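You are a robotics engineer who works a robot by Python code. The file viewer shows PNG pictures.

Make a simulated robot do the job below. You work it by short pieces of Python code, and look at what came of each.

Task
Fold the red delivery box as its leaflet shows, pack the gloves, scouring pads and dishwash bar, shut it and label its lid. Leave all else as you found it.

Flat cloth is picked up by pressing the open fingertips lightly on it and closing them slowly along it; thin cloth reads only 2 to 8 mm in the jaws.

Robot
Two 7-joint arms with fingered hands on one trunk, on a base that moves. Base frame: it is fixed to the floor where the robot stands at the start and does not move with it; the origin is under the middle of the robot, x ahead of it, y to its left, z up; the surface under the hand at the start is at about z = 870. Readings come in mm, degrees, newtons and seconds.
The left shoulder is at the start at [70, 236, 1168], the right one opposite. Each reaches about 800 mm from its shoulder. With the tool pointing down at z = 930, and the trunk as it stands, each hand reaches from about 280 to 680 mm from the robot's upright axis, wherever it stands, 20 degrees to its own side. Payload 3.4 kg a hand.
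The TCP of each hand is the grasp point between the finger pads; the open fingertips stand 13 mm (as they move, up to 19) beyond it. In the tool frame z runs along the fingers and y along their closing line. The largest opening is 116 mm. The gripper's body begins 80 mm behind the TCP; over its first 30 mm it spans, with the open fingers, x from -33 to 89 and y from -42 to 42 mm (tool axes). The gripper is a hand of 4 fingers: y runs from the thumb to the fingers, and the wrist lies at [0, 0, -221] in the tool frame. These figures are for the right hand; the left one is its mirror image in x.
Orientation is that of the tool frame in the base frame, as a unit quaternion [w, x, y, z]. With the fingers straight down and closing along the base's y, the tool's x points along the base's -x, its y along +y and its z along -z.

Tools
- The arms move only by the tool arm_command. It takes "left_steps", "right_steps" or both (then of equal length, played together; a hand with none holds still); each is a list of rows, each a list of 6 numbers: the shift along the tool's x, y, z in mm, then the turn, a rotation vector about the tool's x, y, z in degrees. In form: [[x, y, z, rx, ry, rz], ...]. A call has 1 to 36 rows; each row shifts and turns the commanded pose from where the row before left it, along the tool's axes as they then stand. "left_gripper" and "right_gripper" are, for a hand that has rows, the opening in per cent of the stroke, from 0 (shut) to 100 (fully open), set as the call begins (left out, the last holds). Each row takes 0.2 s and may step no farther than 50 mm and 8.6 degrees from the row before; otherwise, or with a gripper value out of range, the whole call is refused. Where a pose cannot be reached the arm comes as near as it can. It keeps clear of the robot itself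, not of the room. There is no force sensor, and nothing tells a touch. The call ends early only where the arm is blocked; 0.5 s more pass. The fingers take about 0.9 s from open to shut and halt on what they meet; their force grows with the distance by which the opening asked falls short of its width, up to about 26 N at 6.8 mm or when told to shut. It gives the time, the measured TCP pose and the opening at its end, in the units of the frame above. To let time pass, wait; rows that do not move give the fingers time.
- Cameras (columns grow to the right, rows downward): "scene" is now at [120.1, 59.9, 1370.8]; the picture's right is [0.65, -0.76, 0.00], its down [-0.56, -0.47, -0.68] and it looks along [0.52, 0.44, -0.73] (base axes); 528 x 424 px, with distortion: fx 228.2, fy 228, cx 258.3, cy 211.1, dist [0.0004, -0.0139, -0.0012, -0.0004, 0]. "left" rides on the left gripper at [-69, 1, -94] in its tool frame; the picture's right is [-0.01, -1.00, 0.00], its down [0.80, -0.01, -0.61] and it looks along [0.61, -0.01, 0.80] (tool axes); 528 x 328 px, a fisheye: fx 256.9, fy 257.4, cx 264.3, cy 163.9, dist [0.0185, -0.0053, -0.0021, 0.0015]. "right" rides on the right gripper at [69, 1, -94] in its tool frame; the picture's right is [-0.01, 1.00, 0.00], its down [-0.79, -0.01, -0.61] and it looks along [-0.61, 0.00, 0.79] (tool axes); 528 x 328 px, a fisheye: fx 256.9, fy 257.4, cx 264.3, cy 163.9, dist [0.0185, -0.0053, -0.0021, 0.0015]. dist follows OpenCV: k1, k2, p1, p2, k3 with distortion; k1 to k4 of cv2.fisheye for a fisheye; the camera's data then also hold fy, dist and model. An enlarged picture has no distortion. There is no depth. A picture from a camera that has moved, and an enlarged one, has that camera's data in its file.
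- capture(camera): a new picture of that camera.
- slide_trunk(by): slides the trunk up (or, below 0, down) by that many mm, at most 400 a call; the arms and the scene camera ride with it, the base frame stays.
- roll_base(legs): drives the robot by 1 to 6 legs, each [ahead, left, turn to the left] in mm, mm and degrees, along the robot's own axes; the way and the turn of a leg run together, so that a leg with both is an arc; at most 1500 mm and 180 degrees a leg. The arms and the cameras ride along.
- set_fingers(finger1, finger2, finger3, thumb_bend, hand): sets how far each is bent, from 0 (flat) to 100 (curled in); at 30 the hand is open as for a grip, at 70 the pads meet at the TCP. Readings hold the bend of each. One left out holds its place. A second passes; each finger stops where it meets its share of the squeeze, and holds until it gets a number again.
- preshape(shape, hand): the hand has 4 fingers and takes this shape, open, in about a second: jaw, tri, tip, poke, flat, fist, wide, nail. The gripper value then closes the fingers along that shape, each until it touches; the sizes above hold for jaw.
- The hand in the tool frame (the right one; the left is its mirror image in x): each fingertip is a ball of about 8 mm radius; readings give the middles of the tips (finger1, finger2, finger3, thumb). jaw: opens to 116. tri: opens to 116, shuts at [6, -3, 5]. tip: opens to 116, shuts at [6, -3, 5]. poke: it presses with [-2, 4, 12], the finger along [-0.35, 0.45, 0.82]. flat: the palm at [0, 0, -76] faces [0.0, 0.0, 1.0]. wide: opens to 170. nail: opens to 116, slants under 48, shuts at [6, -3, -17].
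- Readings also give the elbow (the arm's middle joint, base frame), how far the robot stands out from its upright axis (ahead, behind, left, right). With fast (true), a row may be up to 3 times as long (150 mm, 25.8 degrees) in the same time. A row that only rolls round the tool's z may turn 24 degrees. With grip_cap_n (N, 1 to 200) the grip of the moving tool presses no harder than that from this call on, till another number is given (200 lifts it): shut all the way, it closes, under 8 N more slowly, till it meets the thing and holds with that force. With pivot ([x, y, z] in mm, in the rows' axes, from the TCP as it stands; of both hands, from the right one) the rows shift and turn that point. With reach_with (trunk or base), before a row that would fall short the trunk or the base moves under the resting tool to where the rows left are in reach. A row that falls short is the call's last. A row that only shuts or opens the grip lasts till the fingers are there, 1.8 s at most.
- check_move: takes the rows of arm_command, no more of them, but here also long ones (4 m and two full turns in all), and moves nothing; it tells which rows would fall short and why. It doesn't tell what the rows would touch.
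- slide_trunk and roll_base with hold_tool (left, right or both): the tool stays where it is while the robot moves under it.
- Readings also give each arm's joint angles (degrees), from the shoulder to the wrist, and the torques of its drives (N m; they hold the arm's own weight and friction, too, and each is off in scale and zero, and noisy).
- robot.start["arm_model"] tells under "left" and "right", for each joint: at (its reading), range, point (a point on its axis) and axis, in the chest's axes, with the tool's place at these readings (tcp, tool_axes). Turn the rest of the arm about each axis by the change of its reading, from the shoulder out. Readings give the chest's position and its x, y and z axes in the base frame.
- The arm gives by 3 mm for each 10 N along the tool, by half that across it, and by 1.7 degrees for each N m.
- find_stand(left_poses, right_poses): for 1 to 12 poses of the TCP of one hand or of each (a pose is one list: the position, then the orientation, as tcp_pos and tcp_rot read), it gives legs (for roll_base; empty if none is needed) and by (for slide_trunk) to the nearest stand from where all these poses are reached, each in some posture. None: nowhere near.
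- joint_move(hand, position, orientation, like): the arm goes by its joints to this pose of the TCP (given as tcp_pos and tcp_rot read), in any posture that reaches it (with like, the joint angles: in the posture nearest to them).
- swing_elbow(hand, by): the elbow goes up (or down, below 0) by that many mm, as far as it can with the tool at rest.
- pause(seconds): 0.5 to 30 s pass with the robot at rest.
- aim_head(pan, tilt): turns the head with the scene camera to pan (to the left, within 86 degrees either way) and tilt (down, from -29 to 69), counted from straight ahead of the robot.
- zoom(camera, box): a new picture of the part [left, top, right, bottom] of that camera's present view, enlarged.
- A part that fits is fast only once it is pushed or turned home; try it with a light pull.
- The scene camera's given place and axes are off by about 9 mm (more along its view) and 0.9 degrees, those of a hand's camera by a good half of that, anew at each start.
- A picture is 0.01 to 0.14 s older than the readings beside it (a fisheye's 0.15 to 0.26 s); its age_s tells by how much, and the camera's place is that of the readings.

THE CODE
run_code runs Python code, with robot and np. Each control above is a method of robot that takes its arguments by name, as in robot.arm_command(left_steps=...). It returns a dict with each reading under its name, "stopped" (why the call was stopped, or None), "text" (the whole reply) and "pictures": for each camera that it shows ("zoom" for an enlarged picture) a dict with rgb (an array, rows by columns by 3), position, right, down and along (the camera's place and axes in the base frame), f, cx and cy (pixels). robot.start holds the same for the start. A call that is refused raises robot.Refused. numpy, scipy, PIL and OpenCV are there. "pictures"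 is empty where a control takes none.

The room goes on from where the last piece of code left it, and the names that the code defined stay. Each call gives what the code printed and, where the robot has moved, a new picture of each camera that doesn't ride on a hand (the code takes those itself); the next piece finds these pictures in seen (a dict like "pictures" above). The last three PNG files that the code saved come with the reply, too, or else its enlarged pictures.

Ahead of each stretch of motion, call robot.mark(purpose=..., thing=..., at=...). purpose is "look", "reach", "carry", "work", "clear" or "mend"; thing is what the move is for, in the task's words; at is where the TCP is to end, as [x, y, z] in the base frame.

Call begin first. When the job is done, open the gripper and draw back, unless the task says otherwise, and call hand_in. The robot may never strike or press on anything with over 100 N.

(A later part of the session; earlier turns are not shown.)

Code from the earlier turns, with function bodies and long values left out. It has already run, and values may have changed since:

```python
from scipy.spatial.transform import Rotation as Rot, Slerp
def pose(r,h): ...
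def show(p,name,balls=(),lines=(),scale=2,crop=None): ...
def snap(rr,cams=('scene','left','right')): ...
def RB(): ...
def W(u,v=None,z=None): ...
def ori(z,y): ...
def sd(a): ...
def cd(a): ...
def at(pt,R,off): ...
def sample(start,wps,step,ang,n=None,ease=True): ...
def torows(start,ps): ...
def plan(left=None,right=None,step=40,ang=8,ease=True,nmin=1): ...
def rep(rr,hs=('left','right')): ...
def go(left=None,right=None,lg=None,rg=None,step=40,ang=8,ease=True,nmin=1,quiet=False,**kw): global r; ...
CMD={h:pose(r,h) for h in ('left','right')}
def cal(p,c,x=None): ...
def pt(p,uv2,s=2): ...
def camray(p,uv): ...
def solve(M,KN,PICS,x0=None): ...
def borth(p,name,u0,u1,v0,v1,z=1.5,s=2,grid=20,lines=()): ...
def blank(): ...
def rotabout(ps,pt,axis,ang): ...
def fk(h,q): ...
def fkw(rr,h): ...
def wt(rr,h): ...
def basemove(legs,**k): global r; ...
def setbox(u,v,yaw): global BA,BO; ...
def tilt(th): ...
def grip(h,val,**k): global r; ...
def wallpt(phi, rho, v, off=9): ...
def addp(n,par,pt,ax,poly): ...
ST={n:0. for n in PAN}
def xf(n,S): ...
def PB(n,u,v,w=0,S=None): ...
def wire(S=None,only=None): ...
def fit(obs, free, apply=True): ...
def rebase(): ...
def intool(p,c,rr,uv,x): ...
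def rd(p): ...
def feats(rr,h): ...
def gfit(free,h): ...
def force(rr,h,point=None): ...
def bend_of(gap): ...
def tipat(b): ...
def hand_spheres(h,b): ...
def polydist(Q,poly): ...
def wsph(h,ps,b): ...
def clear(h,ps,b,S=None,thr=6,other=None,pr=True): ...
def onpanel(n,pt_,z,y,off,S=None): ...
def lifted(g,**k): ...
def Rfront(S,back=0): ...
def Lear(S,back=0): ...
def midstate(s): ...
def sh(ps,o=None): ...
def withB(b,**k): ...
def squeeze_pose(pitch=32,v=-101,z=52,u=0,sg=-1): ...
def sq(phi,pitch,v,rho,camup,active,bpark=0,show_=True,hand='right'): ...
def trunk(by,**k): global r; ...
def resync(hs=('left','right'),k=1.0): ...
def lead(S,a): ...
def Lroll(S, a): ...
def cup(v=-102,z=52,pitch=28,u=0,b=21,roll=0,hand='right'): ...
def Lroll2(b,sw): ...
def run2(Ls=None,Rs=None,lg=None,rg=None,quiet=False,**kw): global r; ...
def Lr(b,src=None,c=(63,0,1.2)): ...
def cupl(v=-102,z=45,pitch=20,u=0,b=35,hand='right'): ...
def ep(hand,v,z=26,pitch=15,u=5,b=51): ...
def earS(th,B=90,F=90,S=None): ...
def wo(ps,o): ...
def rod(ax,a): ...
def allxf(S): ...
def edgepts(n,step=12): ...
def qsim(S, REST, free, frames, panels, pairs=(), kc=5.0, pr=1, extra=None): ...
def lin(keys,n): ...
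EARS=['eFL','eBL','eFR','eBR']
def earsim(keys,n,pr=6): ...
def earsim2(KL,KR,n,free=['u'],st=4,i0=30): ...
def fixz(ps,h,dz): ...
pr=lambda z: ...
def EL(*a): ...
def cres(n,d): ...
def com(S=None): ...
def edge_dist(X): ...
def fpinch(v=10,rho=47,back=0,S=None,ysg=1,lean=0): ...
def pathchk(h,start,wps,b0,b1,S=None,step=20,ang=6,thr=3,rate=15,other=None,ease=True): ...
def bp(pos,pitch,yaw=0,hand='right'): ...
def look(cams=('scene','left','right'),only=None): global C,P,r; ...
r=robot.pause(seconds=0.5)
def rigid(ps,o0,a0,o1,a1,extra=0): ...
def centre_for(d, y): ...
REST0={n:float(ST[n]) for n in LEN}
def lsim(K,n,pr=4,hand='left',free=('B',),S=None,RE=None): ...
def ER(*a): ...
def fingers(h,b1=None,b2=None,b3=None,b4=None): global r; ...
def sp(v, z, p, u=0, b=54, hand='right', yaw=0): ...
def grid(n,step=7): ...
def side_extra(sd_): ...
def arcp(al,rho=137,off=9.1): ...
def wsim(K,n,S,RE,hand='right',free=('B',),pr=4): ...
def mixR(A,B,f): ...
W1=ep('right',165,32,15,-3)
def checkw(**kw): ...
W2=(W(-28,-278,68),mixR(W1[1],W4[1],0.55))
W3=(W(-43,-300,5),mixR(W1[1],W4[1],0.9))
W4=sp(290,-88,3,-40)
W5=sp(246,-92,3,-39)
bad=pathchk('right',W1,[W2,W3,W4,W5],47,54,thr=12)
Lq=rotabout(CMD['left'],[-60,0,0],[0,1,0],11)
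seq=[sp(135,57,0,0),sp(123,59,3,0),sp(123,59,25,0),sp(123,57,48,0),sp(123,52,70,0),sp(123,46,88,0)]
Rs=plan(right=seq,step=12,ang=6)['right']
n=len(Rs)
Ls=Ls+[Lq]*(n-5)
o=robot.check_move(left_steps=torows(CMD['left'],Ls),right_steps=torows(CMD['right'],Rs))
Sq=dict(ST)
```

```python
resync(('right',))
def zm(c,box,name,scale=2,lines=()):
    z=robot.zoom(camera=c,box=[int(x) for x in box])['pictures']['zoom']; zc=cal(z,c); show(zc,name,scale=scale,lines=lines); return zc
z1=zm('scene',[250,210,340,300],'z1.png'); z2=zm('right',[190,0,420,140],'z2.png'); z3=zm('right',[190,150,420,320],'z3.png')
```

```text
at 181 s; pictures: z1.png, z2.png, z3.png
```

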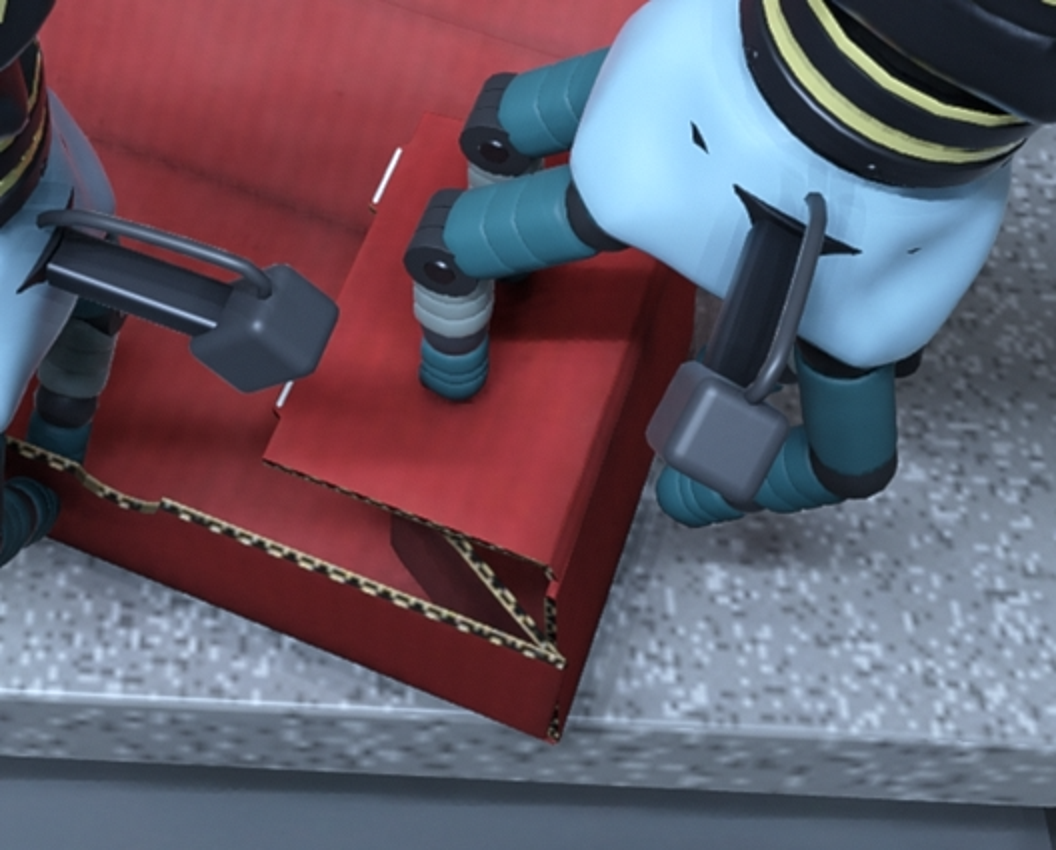

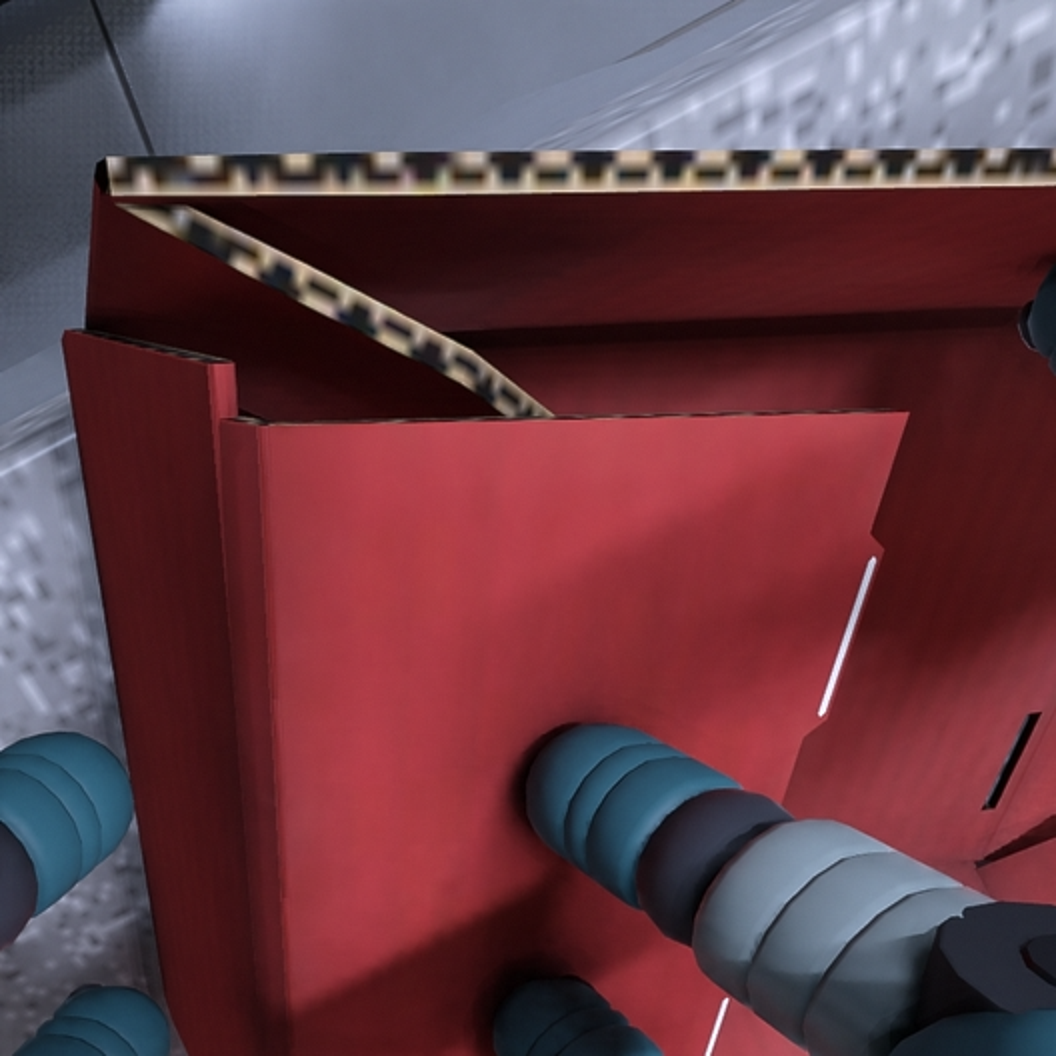

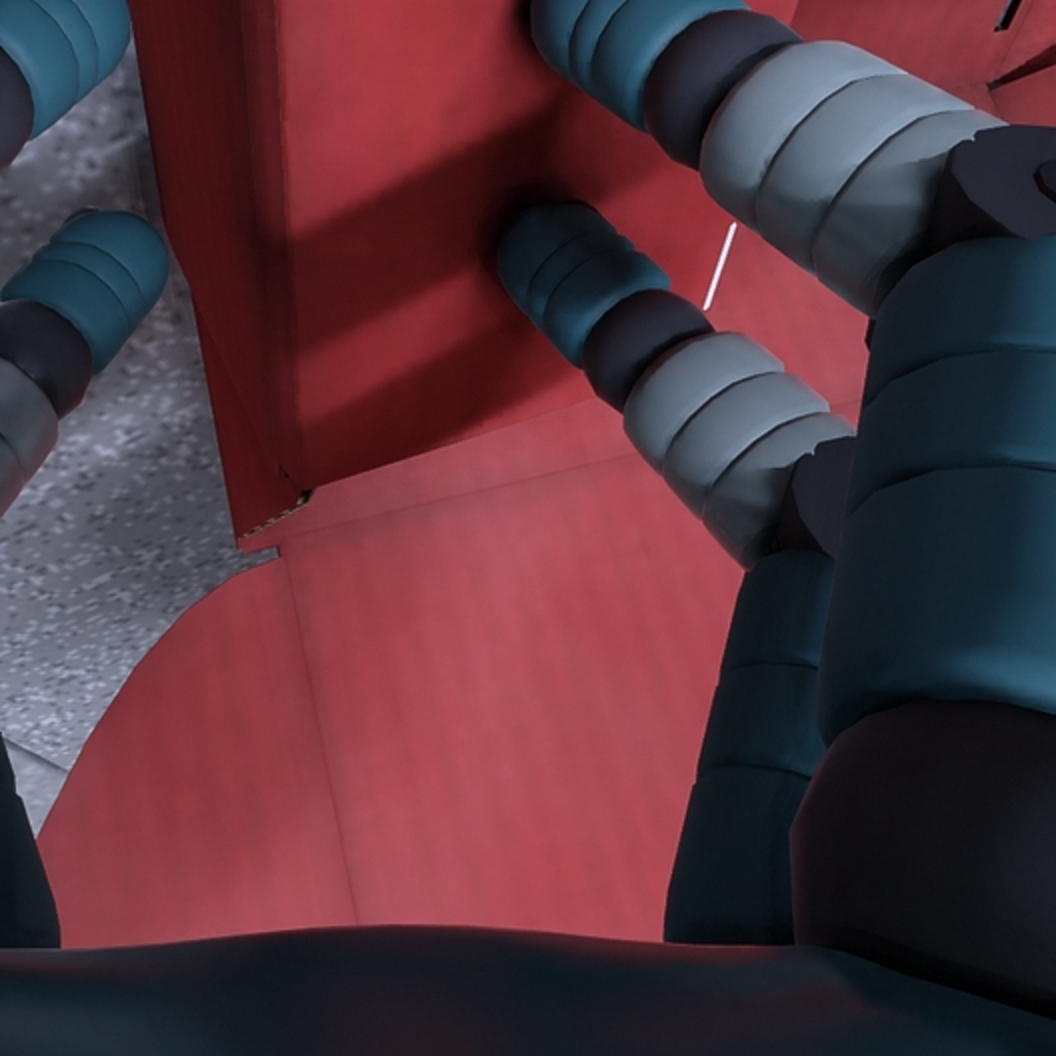

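```python
A=sp(131,67,58,1)
robot.mark(purpose='mend',thing='right inner wall of the red delivery box (free the ear)',at=[float(x) for x in A[0]])
go(right=[sp(123,71,66,1),A],step=6,ang=5,ease=False)
print(force(r,'right'))
P=snap(r); C={c:cal(P[c],c) for c in P}
z1=zm('scene',[250,210,340,300],'z1.png'); z2=zm('right',[190,0,420,140],'z2.png'); show(C['right'],'right.png')
```

```text
t 182.5 rows 4
right tcp [   1.  -108.1   85.4] err [ 0.  -0.7 -2.3] [-0.9  0.3 -0.1] w 46.3 bend [54.0, 54.0, 54.0, 54.0] 
   tips [[-17.3, -79.1, 97.1], [19.7, -79.5, 97.7], [20.4, -131.9, 64.1], [-15.9, -133.3, 65.0]] 
   q [33.8, 43.8, -37.7, 124.1, 68.3, -84.1, -13.6] tau [8.35, 3.52, 6.55, 2.5, 0.07, 0.48, 0.14]
[-0.2  0.2 -0.1]
at 183 s; pictures: scene, z1.png, z2.png, right.png
```

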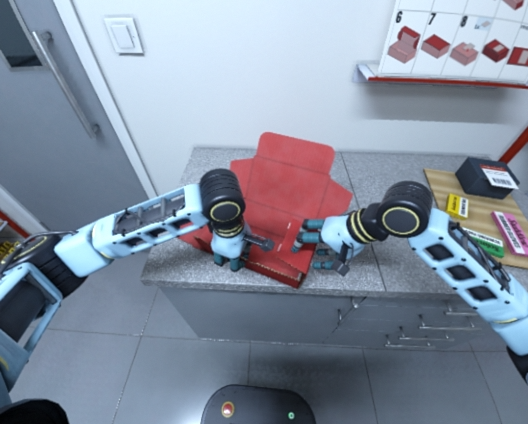

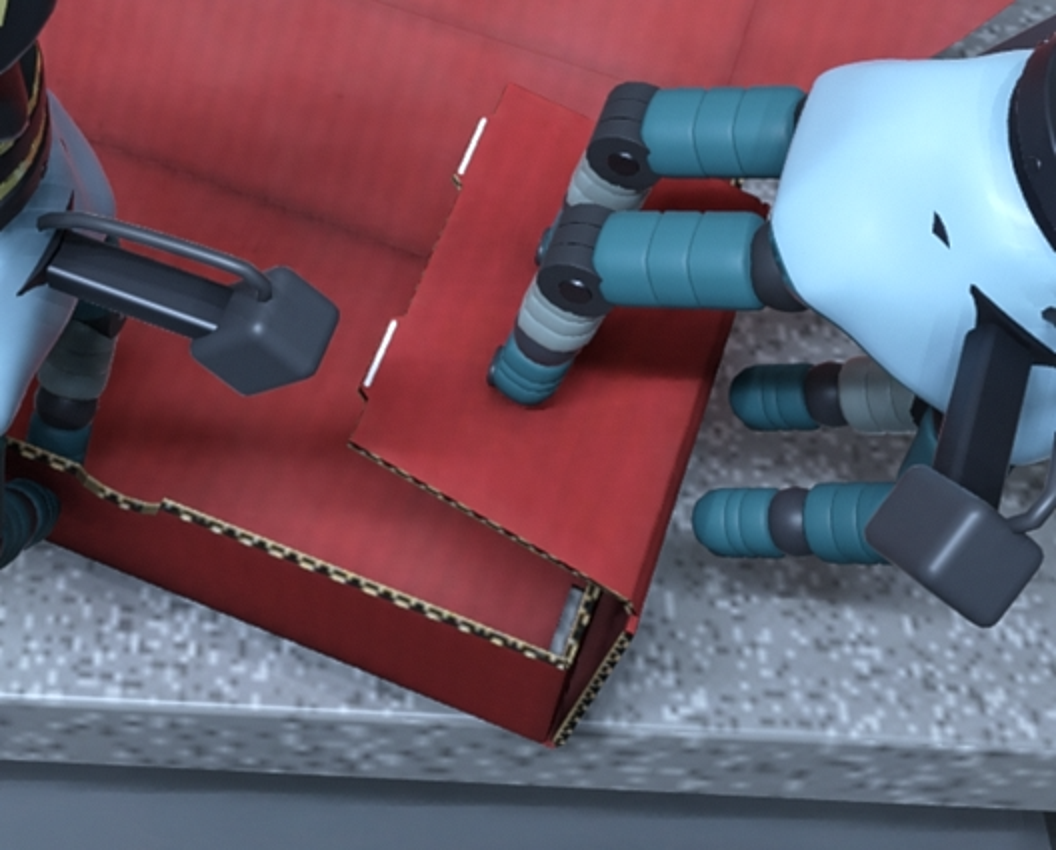

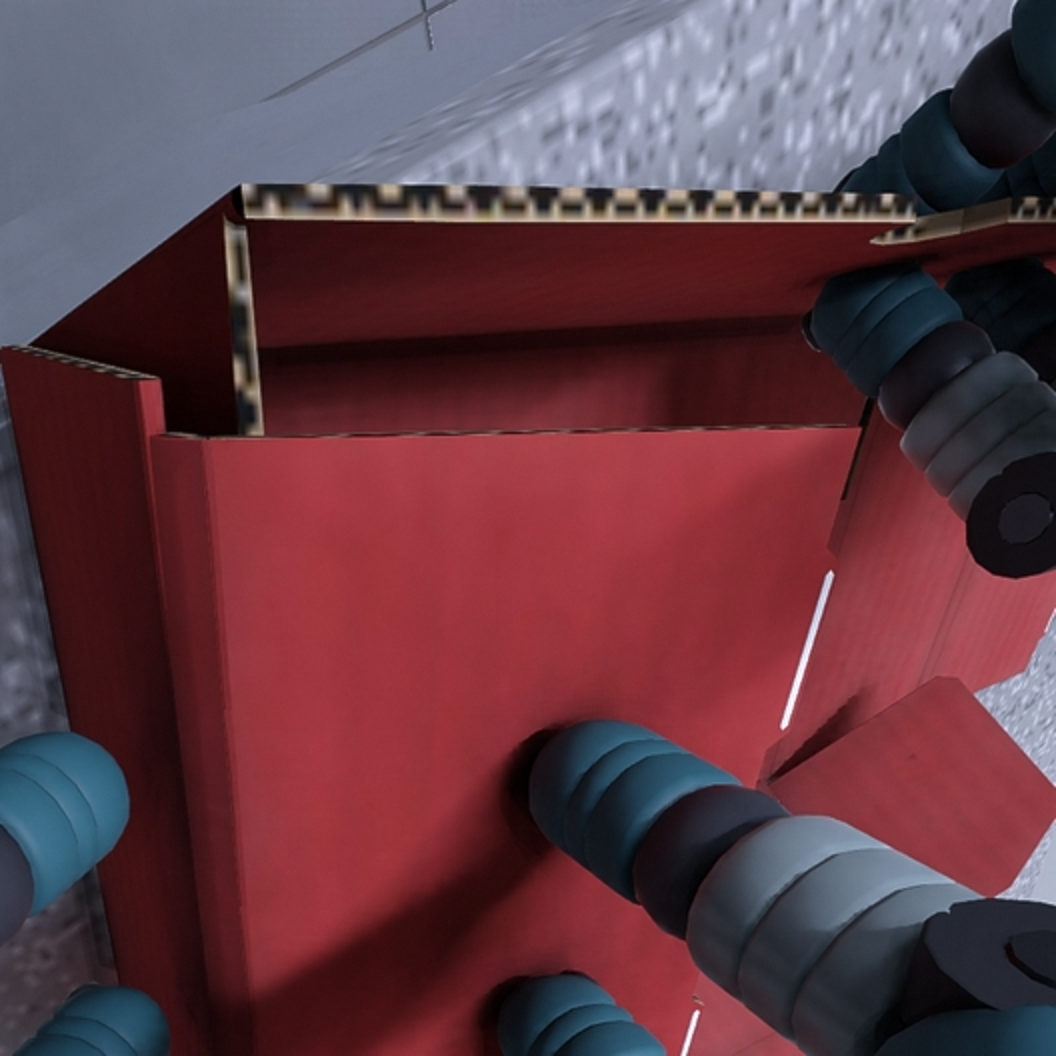

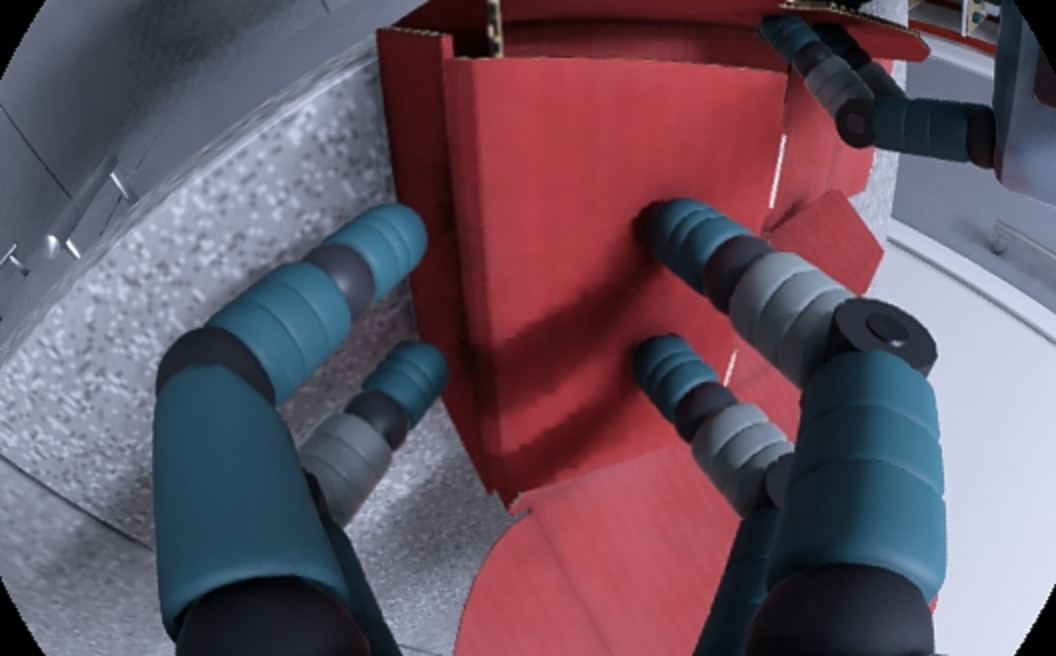

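```python
ST.update(oR=86,sR=40,iR=35,eFR=88,F=82,B=62)
obs=[(z1,(556,742),2,'base',-63,-112),(z1,(567,665),2,'F',-135,-110),(z1,(634,630),2,'oR',-64,-185.5),(z1,(349,443),2,'iR',-58,-263),(z1,(506,84),2,'iR',58,-263),(z1,(632,606),2,'sR',-60,-192),(z1,(162,502),2,'F',-135,-11),
(z2,(242,201),2,'F',-135,-110),(z2,(158,378),2,'oR',-64,-185.5),(z2,(207,436),2,'sR',-60,-192),(z2,(860,425),2,'iR',-58,-263),(z2,(915,208),2,'F',-135,-11),(z2,(3,347),2,'base',-64,-113),(C['right'],(510,513),2,'B',135,-110)]
fit(obs,['u','v','yaw','F','B','oR','sR','iR'])
show(z1,'z1.png',lines=wire(only=['base','F','oR','sR','iR','eFR'])); show(z2,'z2.png',lines=wire(only=['base','F','oR','sR','iR','eFR']))
rep(r)
```

```text
{'u': 6.2, 'v': 2.5, 'yaw': 0.4, 'F': 79.1, 'B': 58.3, 'oR': 83.9, 'sR': 27.8, 'iR': 53.0} res [1.5 0.3 1.2 0.5 0.8 1.6 0.5 0.7 1.  0.2 1.1 2.3 0.2 1.8]
left tcp [-65.7  46.4  49.7] err [-4.2  1.4  1.1] [-0.1 -0.4  0.6] w 0.0 bend [71.0, 71.0, 71.0, 70.0] 
   tips [[-60.1, 27.5, 44.5], [-60.2, 65.5, 46.1], [-72.4, 65.6, 45.1], [-71.9, 28.4, 44.6]] 
   q [55.4, 31.8, -64.0, 114.1, 61.6, -103.6, 52.1] tau [6.77, 0.27, 3.13, 2.25, 0.07, -0.14, -0.05]
right tcp [   1.  -108.1   85.4] err [ 0.  -0.7 -2.3] [-0.9  0.3 -0.1] w 46.3 bend [54.0, 54.0, 54.0, 54.0] 
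   tips [[-17.3, -79.1, 97.1], [19.7, -79.5, 97.7], [20.4, -131.9, 64.1], [-15.9, -133.3, 65.0]] 
   q [33.8, 43.8, -37.7, 124.1, 68.3, -84.1, -13.6] tau [8.35, 3.52, 6.55, 2.5, 0.07, 0.48, 0.14]
at 183 s; pictures: z1.png, z2.png
```

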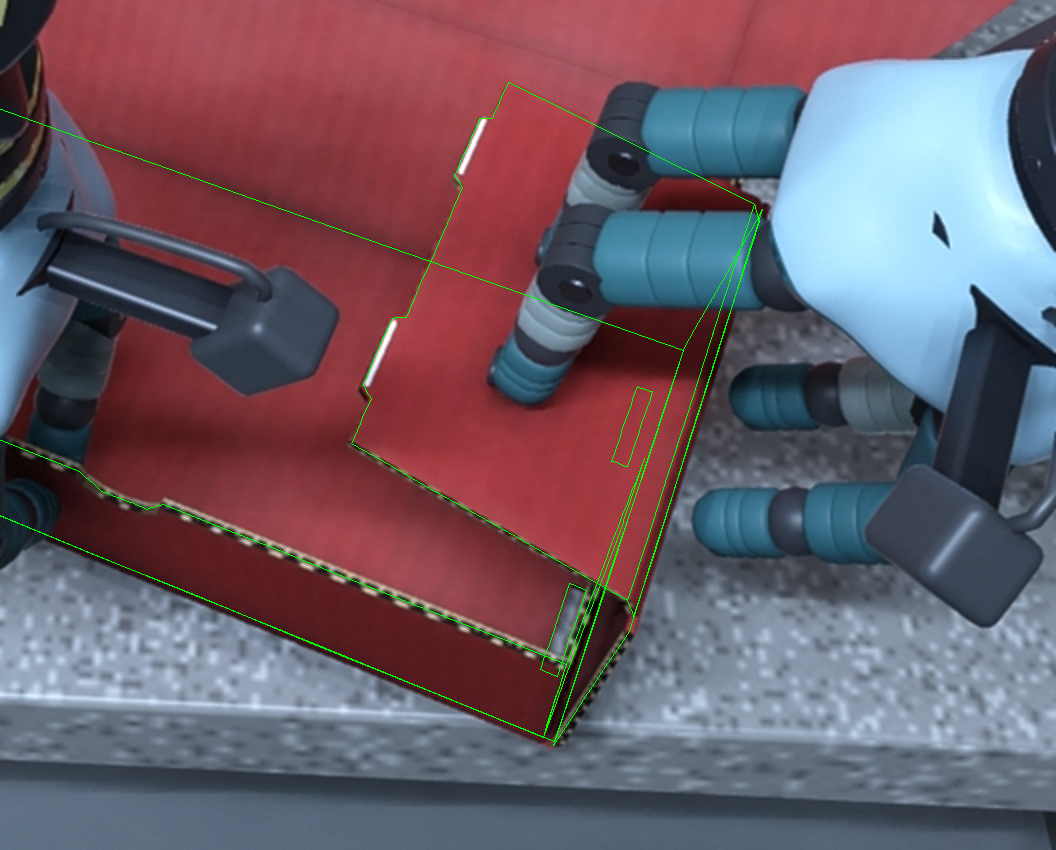

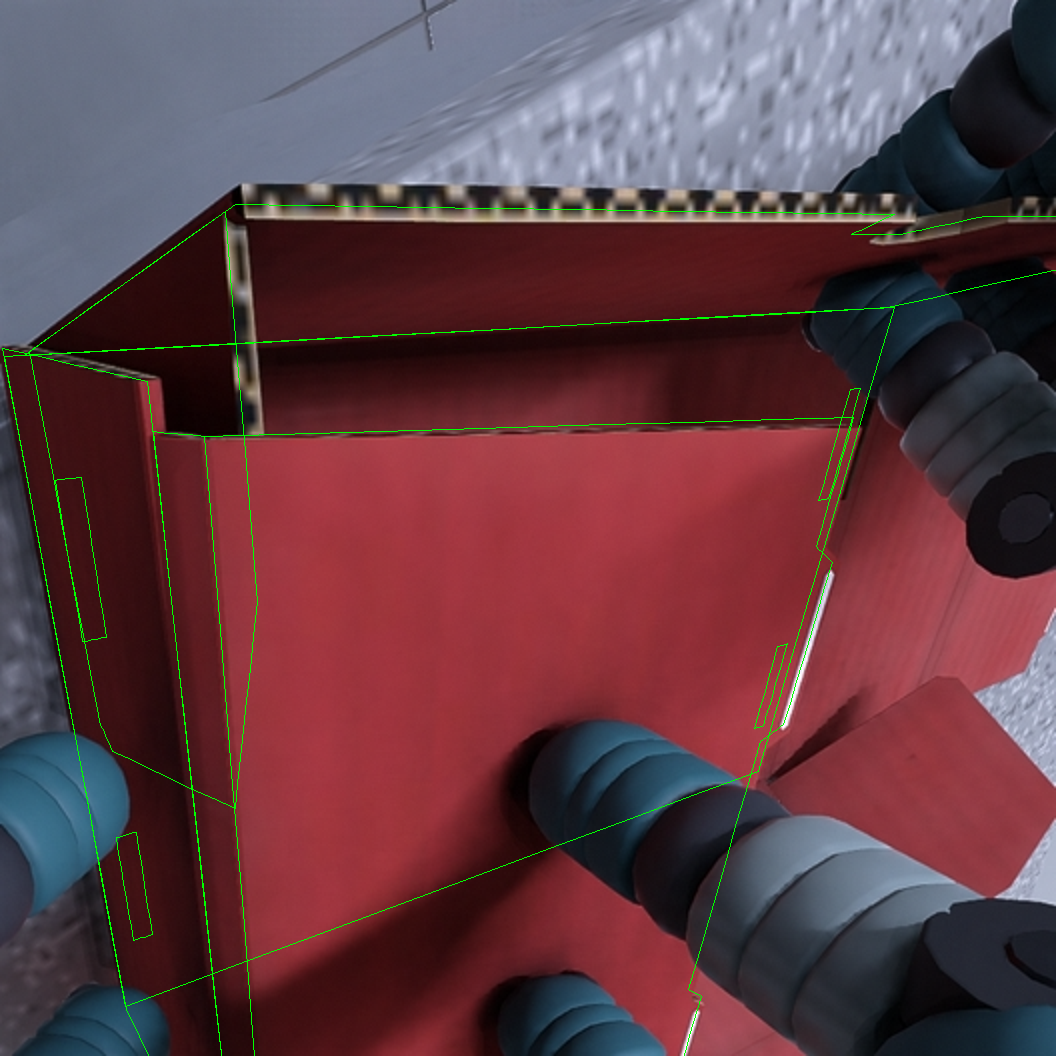

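```python
rebase()
robot.mark(purpose='work',thing='right inner wall of the red delivery box',at=[float(x) for x in sp(123,48,90)[0]])
go(right=[sp(135,61,70,-2),sp(130,57,80,-2)],step=6,ang=5,ease=False)
print(force(r,'right'))
P=snap(r); C={c:cal(P[c],c) for c in P}
z1=zm('scene',[250,210,340,300],'z1.png'); z2=zm('right',[190,0,420,140],'z2.png'); show(C['right'],'right.png')
```

```text
box [349.2 461.5] -13.3 counter edge u at v=-230,0,230: [-13.6, -100.6, -187.7]
t 184.1 rows 5
right tcp [  -2.9 -101.    75.9] err [-0.9 -0.7  8.6] [ 0.9 -0.2  0.2] w 46.5 bend [55.0, 55.0, 54.0, 54.0] 
   tips [[-21.7, -70.1, 78.9], [16.6, -71.2, 77.8], [16.7, -130.6, 64.3], [-19.6, -131.8, 65.3]] 
   q [50.1, 31.6, -52.1, 112.8, 63.5, -102.8, -6.8] tau [1.2, 4.33, -1.46, -2.5, -0.54, -0.96, 0.22]
[  1.7   0.  -28.3]
at 184 s; pictures: scene, z1.png, z2.png, right.png
```

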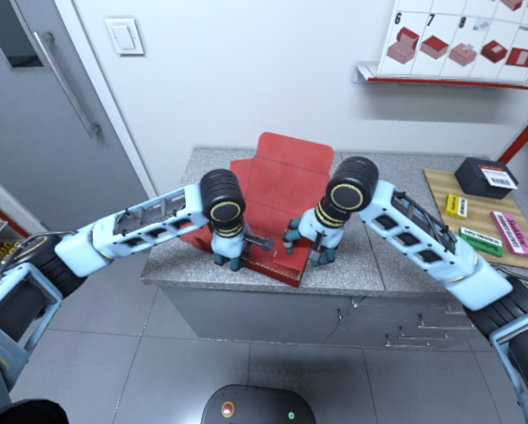

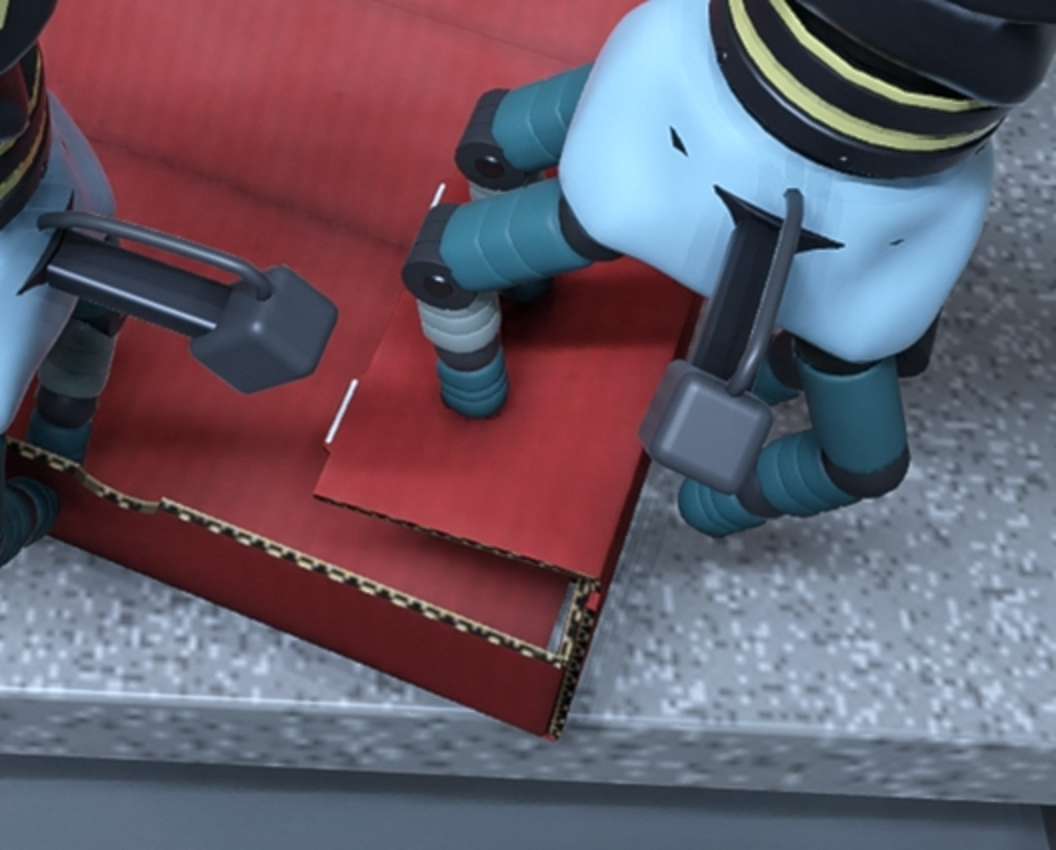

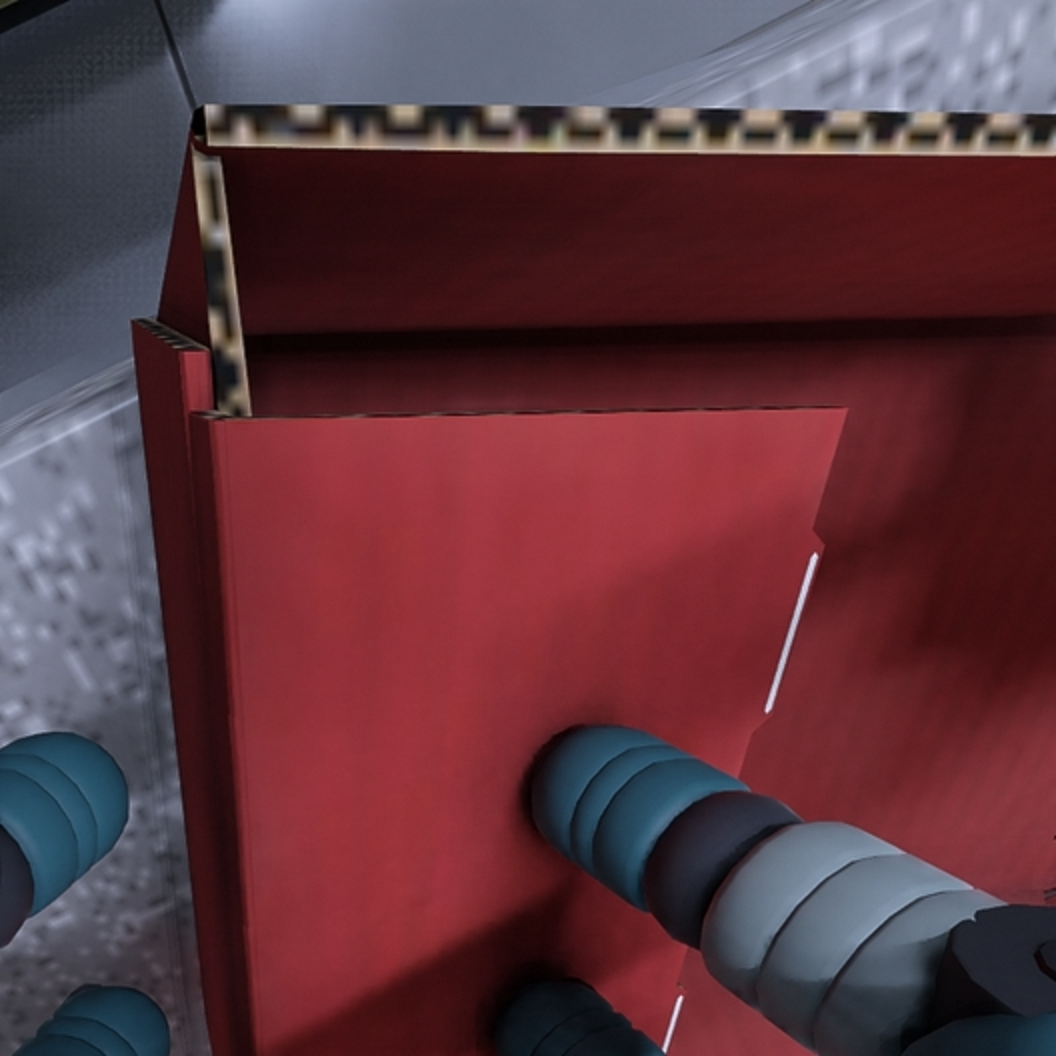

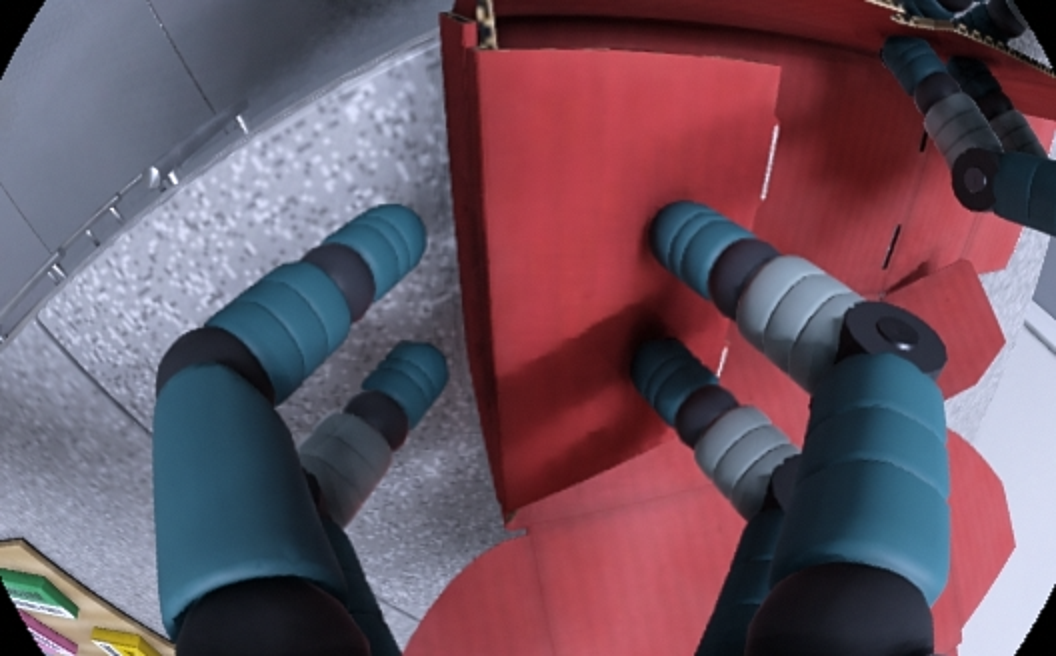

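```python
ST.update(oR=90,sR=10,iR=92,eFR=90,eBR=90,F=79,B=60)
obs=[(z1,(553,738),2,'base',-63,-112),(z1,(567,665),2,'F',-135,-110),(z1,(594,605),2,'oR',-64,-185.5),(z1,(315,494),2,'iR',-58,-263),(z1,(596,580),2,'sR',-60,-192),(z1,(160,501),2,'F',-135,-11),
(z2,(204,125),2,'F',-135,-110),(z2,(195,351),2,'oR',-64,-185.5),(z2,(205,417),2,'sR',-60,-192),(z2,(848,407),2,'iR',-58,-263),(z2,(134,319),2,'base',-64,-113),(C['right'],(506,525),2,'B',135,-110),(C['right'],(889,247),2,'base',33,106.2),(C['right'],(1005,341),2,'eBL',118,169),
(C['scene'],(528,265),2,'tuck',316,93),(C['scene'],(666,297),2,'tuck',316,-93)]
fit(obs,['u','v','yaw','F','B','oR','sR','iR']); rebase()
def epy(v,z,p,u,yaw=0,b=51,roll=0):
    R=RB()@Rot.from_euler('z',yaw,degrees=True).as_matrix()@RB().T@ori([0,-cd(p),-sd(p)],[1,0,0])@Rot.from_euler('z',roll,degrees=True).as_matrix()
    return at([u,v,z],R,[19,0,tipat(b)[1]])
L0=CMD['left']; La=(L0[0]-L0[1][:,2]*55,L0[1]); Lb=bp([-45,175,135],45,0,'left')
for yw in (0,5,9):
    print(yw,end=' '); checkw(left=[La,Lb,epy(195,40,20,0,yw),epy(175,18,16,0,yw),epy(150,18,16,0,yw),epy(99,18,16,0,yw),epy(150,36,24,5,yw),epy(100,36,24,5,yw)])
```

```text
{'u': 1.2, 'v': 0.9, 'yaw': 0.1, 'F': 77.1, 'B': 57.5, 'oR': 90.7, 'sR': 3.2, 'iR': 96.9} res [3.  2.  1.3 2.4 1.6 0.3 1.6 1.4 0.8 1.6 0.5 1.8 2.7 2.9 7.1 7. ]
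box [350.6 462.2] -13.2 counter edge u at v=-230,0,230: [-15.6, -102.1, -188.6]
0 left hand would fall short: row 4 (row 4: the arm is stretched; short by 10.0 mm and 1.0 degrees; another posture of the arm reaches the last pose; with reach_with the robot looks for a place from which the rows are in reach)
5 every row is in reach
9 every row is in reach
at 184 s; pictures: scene
```

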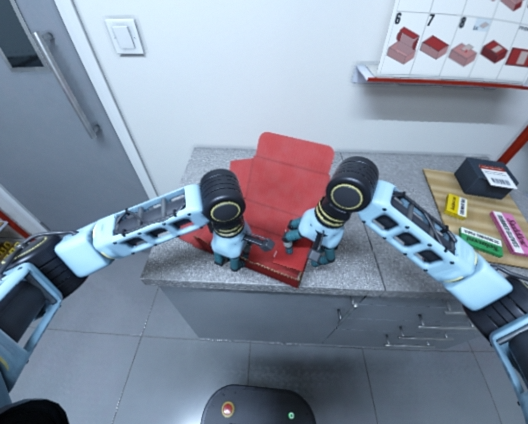

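```python
ST.update(eFL=10,eBL=45,B=58); RE=dict(REST0); RE.update(F=75,B=60,eFL=10,eBL=45)
K=[(178,18,16,-2,5,0,0),(158,18,16,-2,2,0,0),(158,18,16,5,0,40,47),(142,18,16,3,0,40,47),(122,18,16,-2,0,40,47),(100,19,16,-3,0,40,47)]
fr=[[('left',epy(*a[:5]),[a[5],a[5],a[6],a[6]])] for a in lin(K,[5,22,8,10,12])]
S1,R1_,o1=qsim(ST,RE,['F','eFL','eBL'],fr,['F','B','fL','eFL','eBL'],[(x,'floor') for x in EARS],pr=3)
Lc=epy(190,38,22,-4,6); Ld=epy(176,19,16,-2,5)
pathchk('left',La,[Lb,Lc,Ld],55,0,thr=10,other=('right',pose(r,'right'),54)); pathchk('left',L0,[La],58,58,thr=5,other=('right',pose(r,'right'),54))
o=checkw(left=[La,Lb,Lc,Ld]+[epy(*k[:5]) for k in K[1:]])
```

```text
0 {'F': 75, 'eFL': 10, 'eBL': 45} {}
3 {'F': 75, 'eFL': 10, 'eBL': 45} {}
6 {'F': 75, 'eFL': 10, 'eBL': 45} {}
9 {'F': 75, 'eFL': 10, 'eBL': 45} {}
12 {'F': 78, 'eFL': 13, 'eBL': 45} {'l:fin4/eFL': 0.3}
15 {'F': 81, 'eFL': 15, 'eBL': 45} {'l:fin4/eFL': 0.5}
18 {'F': 85, 'eFL': 18, 'eBL': 45} {'l:fin4/eFL': 0.7}
21 {'F': 91, 'eFL': 21, 'eBL': 45} {'l:tip4/eFL': 1.3}
24 {'F': 92, 'eFL': 34, 'eBL': 47} {'l:tip4/eFL': 1.6, 'l:tip1/eBL': 0.3, 'eFR/floor': 0.1}
27 {'F': 89, 'eFL': 47, 'eBL': 52} {'l:tip4/eFL': 1.5, 'l:tip1/eBL': 0.7}
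30 {'F': 89, 'eFL': 52, 'eBL': 58} {'l:tip4/eFL': 1.7, 'l:tip1/eBL': 1.1}
33 {'F': 88, 'eFL': 60, 'eBL': 66} {'l:tip4/eFL': 2.0, 'l:tip1/eBL': 1.5}
36 {'F': 84, 'eFL': 71, 'eBL': 74} {'l:tip4/eFL': 2.1, 'l:tip1/eBL': 1.8}
39 {'F': 79, 'eFL': 82, 'eBL': 83} {'l:tip4/eFL': 2.1, 'l:tip1/eBL': 1.9}
42 {'F': 74, 'eFL': 92, 'eBL': 92} {'l:tip4/eFL': 2.1, 'l:tip1/eBL': 1.9}
45 {'F': 71, 'eFL': 101, 'eBL': 100} {'l:tip4/eFL': 2.1, 'l:tip1/eBL': 1.9}
48 {'F': 68, 'eFL': 109, 'eBL': 108} {'l:tip4/eFL': 2.0, 'l:tip1/eBL': 1.9}
51 {'F': 66, 'eFL': 116, 'eBL': 115} {'l:tip4/eFL': 1.9, 'l:tip1/eBL': 1.8}
54 {'F': 65, 'eFL': 123, 'eBL': 124} {'l:tip4/eFL': 1.8, 'l:tip2/eBL': 3.7}
57 {'F': 70, 'eFL': 132, 'eBL': 135} {'l:tip3/eFL': 3.0, 'l:tip2/eBL': 3.3}
left 16 rows {}
left 3 rows {}
every row is in reach
at 184 s; pictures: scene
```

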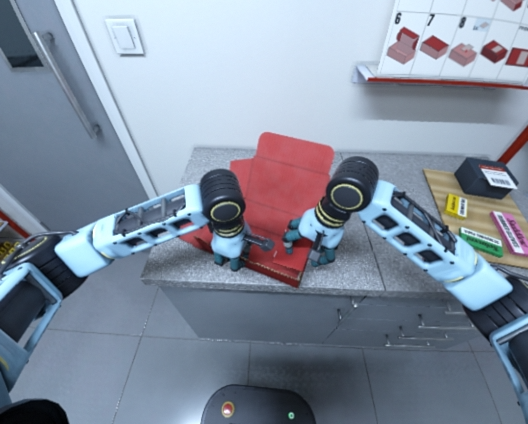

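```python
robot.mark(purpose='reach',thing='left ears of the red delivery box',at=[float(x) for x in Ld[0]])
Ls=[CMD['left']]+plan(left=[La],step=25)['left']
run2(Ls=Ls,lg=22,quiet=True)
go(left=[Lb,Lc,Ld],lg=100,step=32,ang=8)
print(force(r,'right'))
look(('scene','left'))
```

```text
t 190.3 rows 12
left tcp [ -5.4 176.1  37.6] err [-3.4  0.5 -1. ] [ 0.1 -0.5  0.4] w 166.2 bend [0.0, 0.0, 0.0, 8.0] 
   tips [[86.6, 191.9, 59.5], [84.7, 201.6, 23.0], [-99.7, 184.6, 21.7], [-98.0, 173.8, 56.9]] 
   q [52.4, 28.8, -44.2, 33.3, 121.9, -101.8, -19.4] tau [10.54, 3.16, 2.33, 4.18, 0.51, -0.19, 0.05]
[  3.1   0.3 -26.5]
at 190 s; pictures: scene, scene.png, left.png
```

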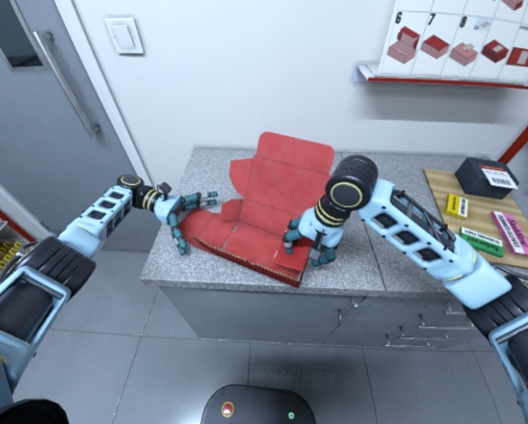

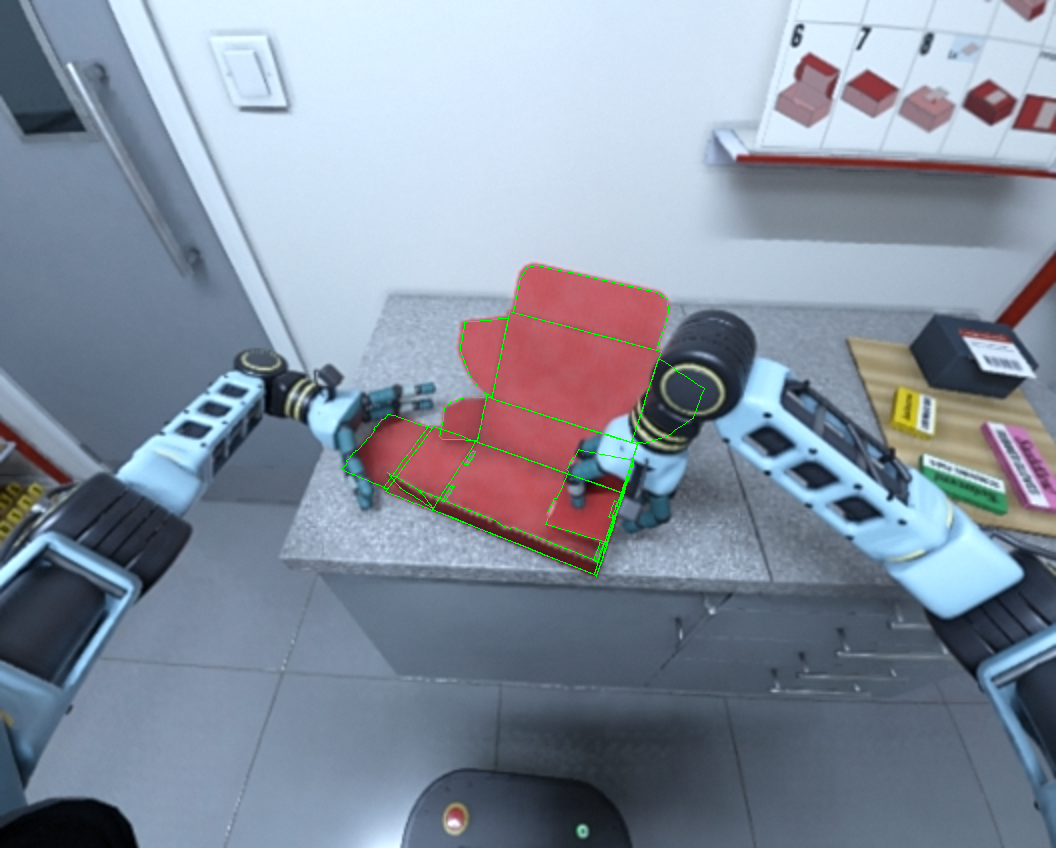

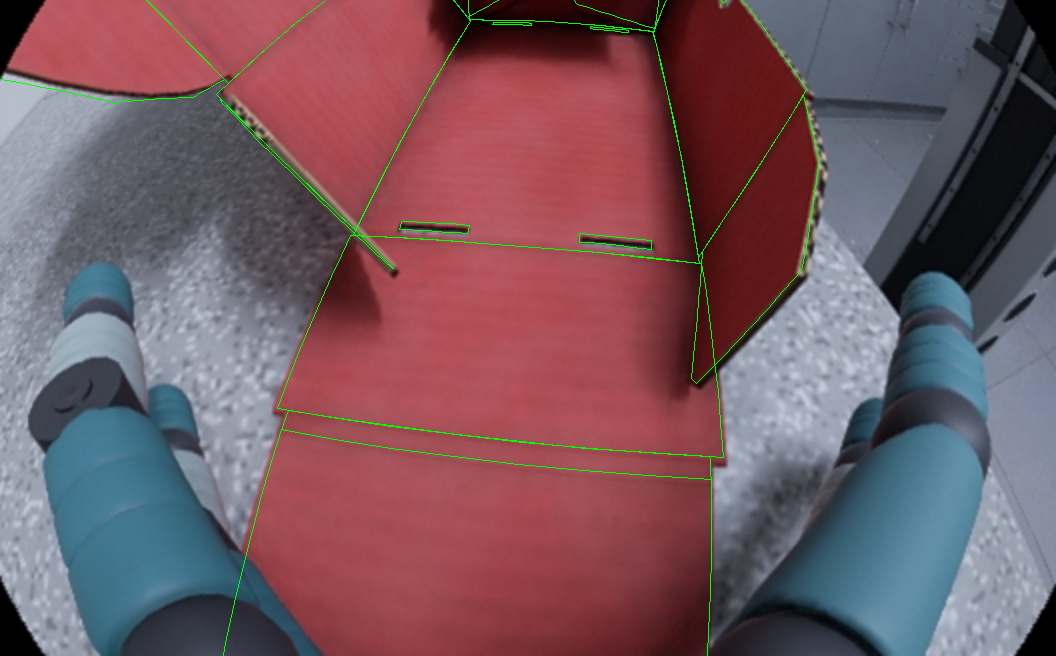

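```python
eL=RB()@np.array([-3.0,0.5,-1.0])
def EL(*a,**k): return wo(epy(*a,**k),-eL)
robot.mark(purpose='work',thing='left ears of the red delivery box',at=[float(x) for x in EL(100,19,16,-3)[0]])
go(left=[EL(157,17,16,4,0)],step=10,quiet=True)
fingers('left',40,40,47,47)
look(('scene','left'),only=['base','oL','B'])
```

```text
t 193.8 None
left tcp [  1.3 157.1  38.3] err [-5.7  1.   0.7] [ 0.1 -0.5  0.5] w 107.7 bend [32.0, 35.0, 36.0, 34.0] 
   tips [[64.4, 149.0, 56.2], [60.9, 158.1, 19.0], [-55.1, 155.9, 17.8], [-58.4, 147.0, 53.9]] 
   q [58.0, 16.8, -24.7, 16.6, 96.0, -110.7, -25.8] tau [10.9, 2.23, 1.27, 5.52, 0.81, -0.07, 0.08]
at 194 s; pictures: scene, scene.png, left.png
```

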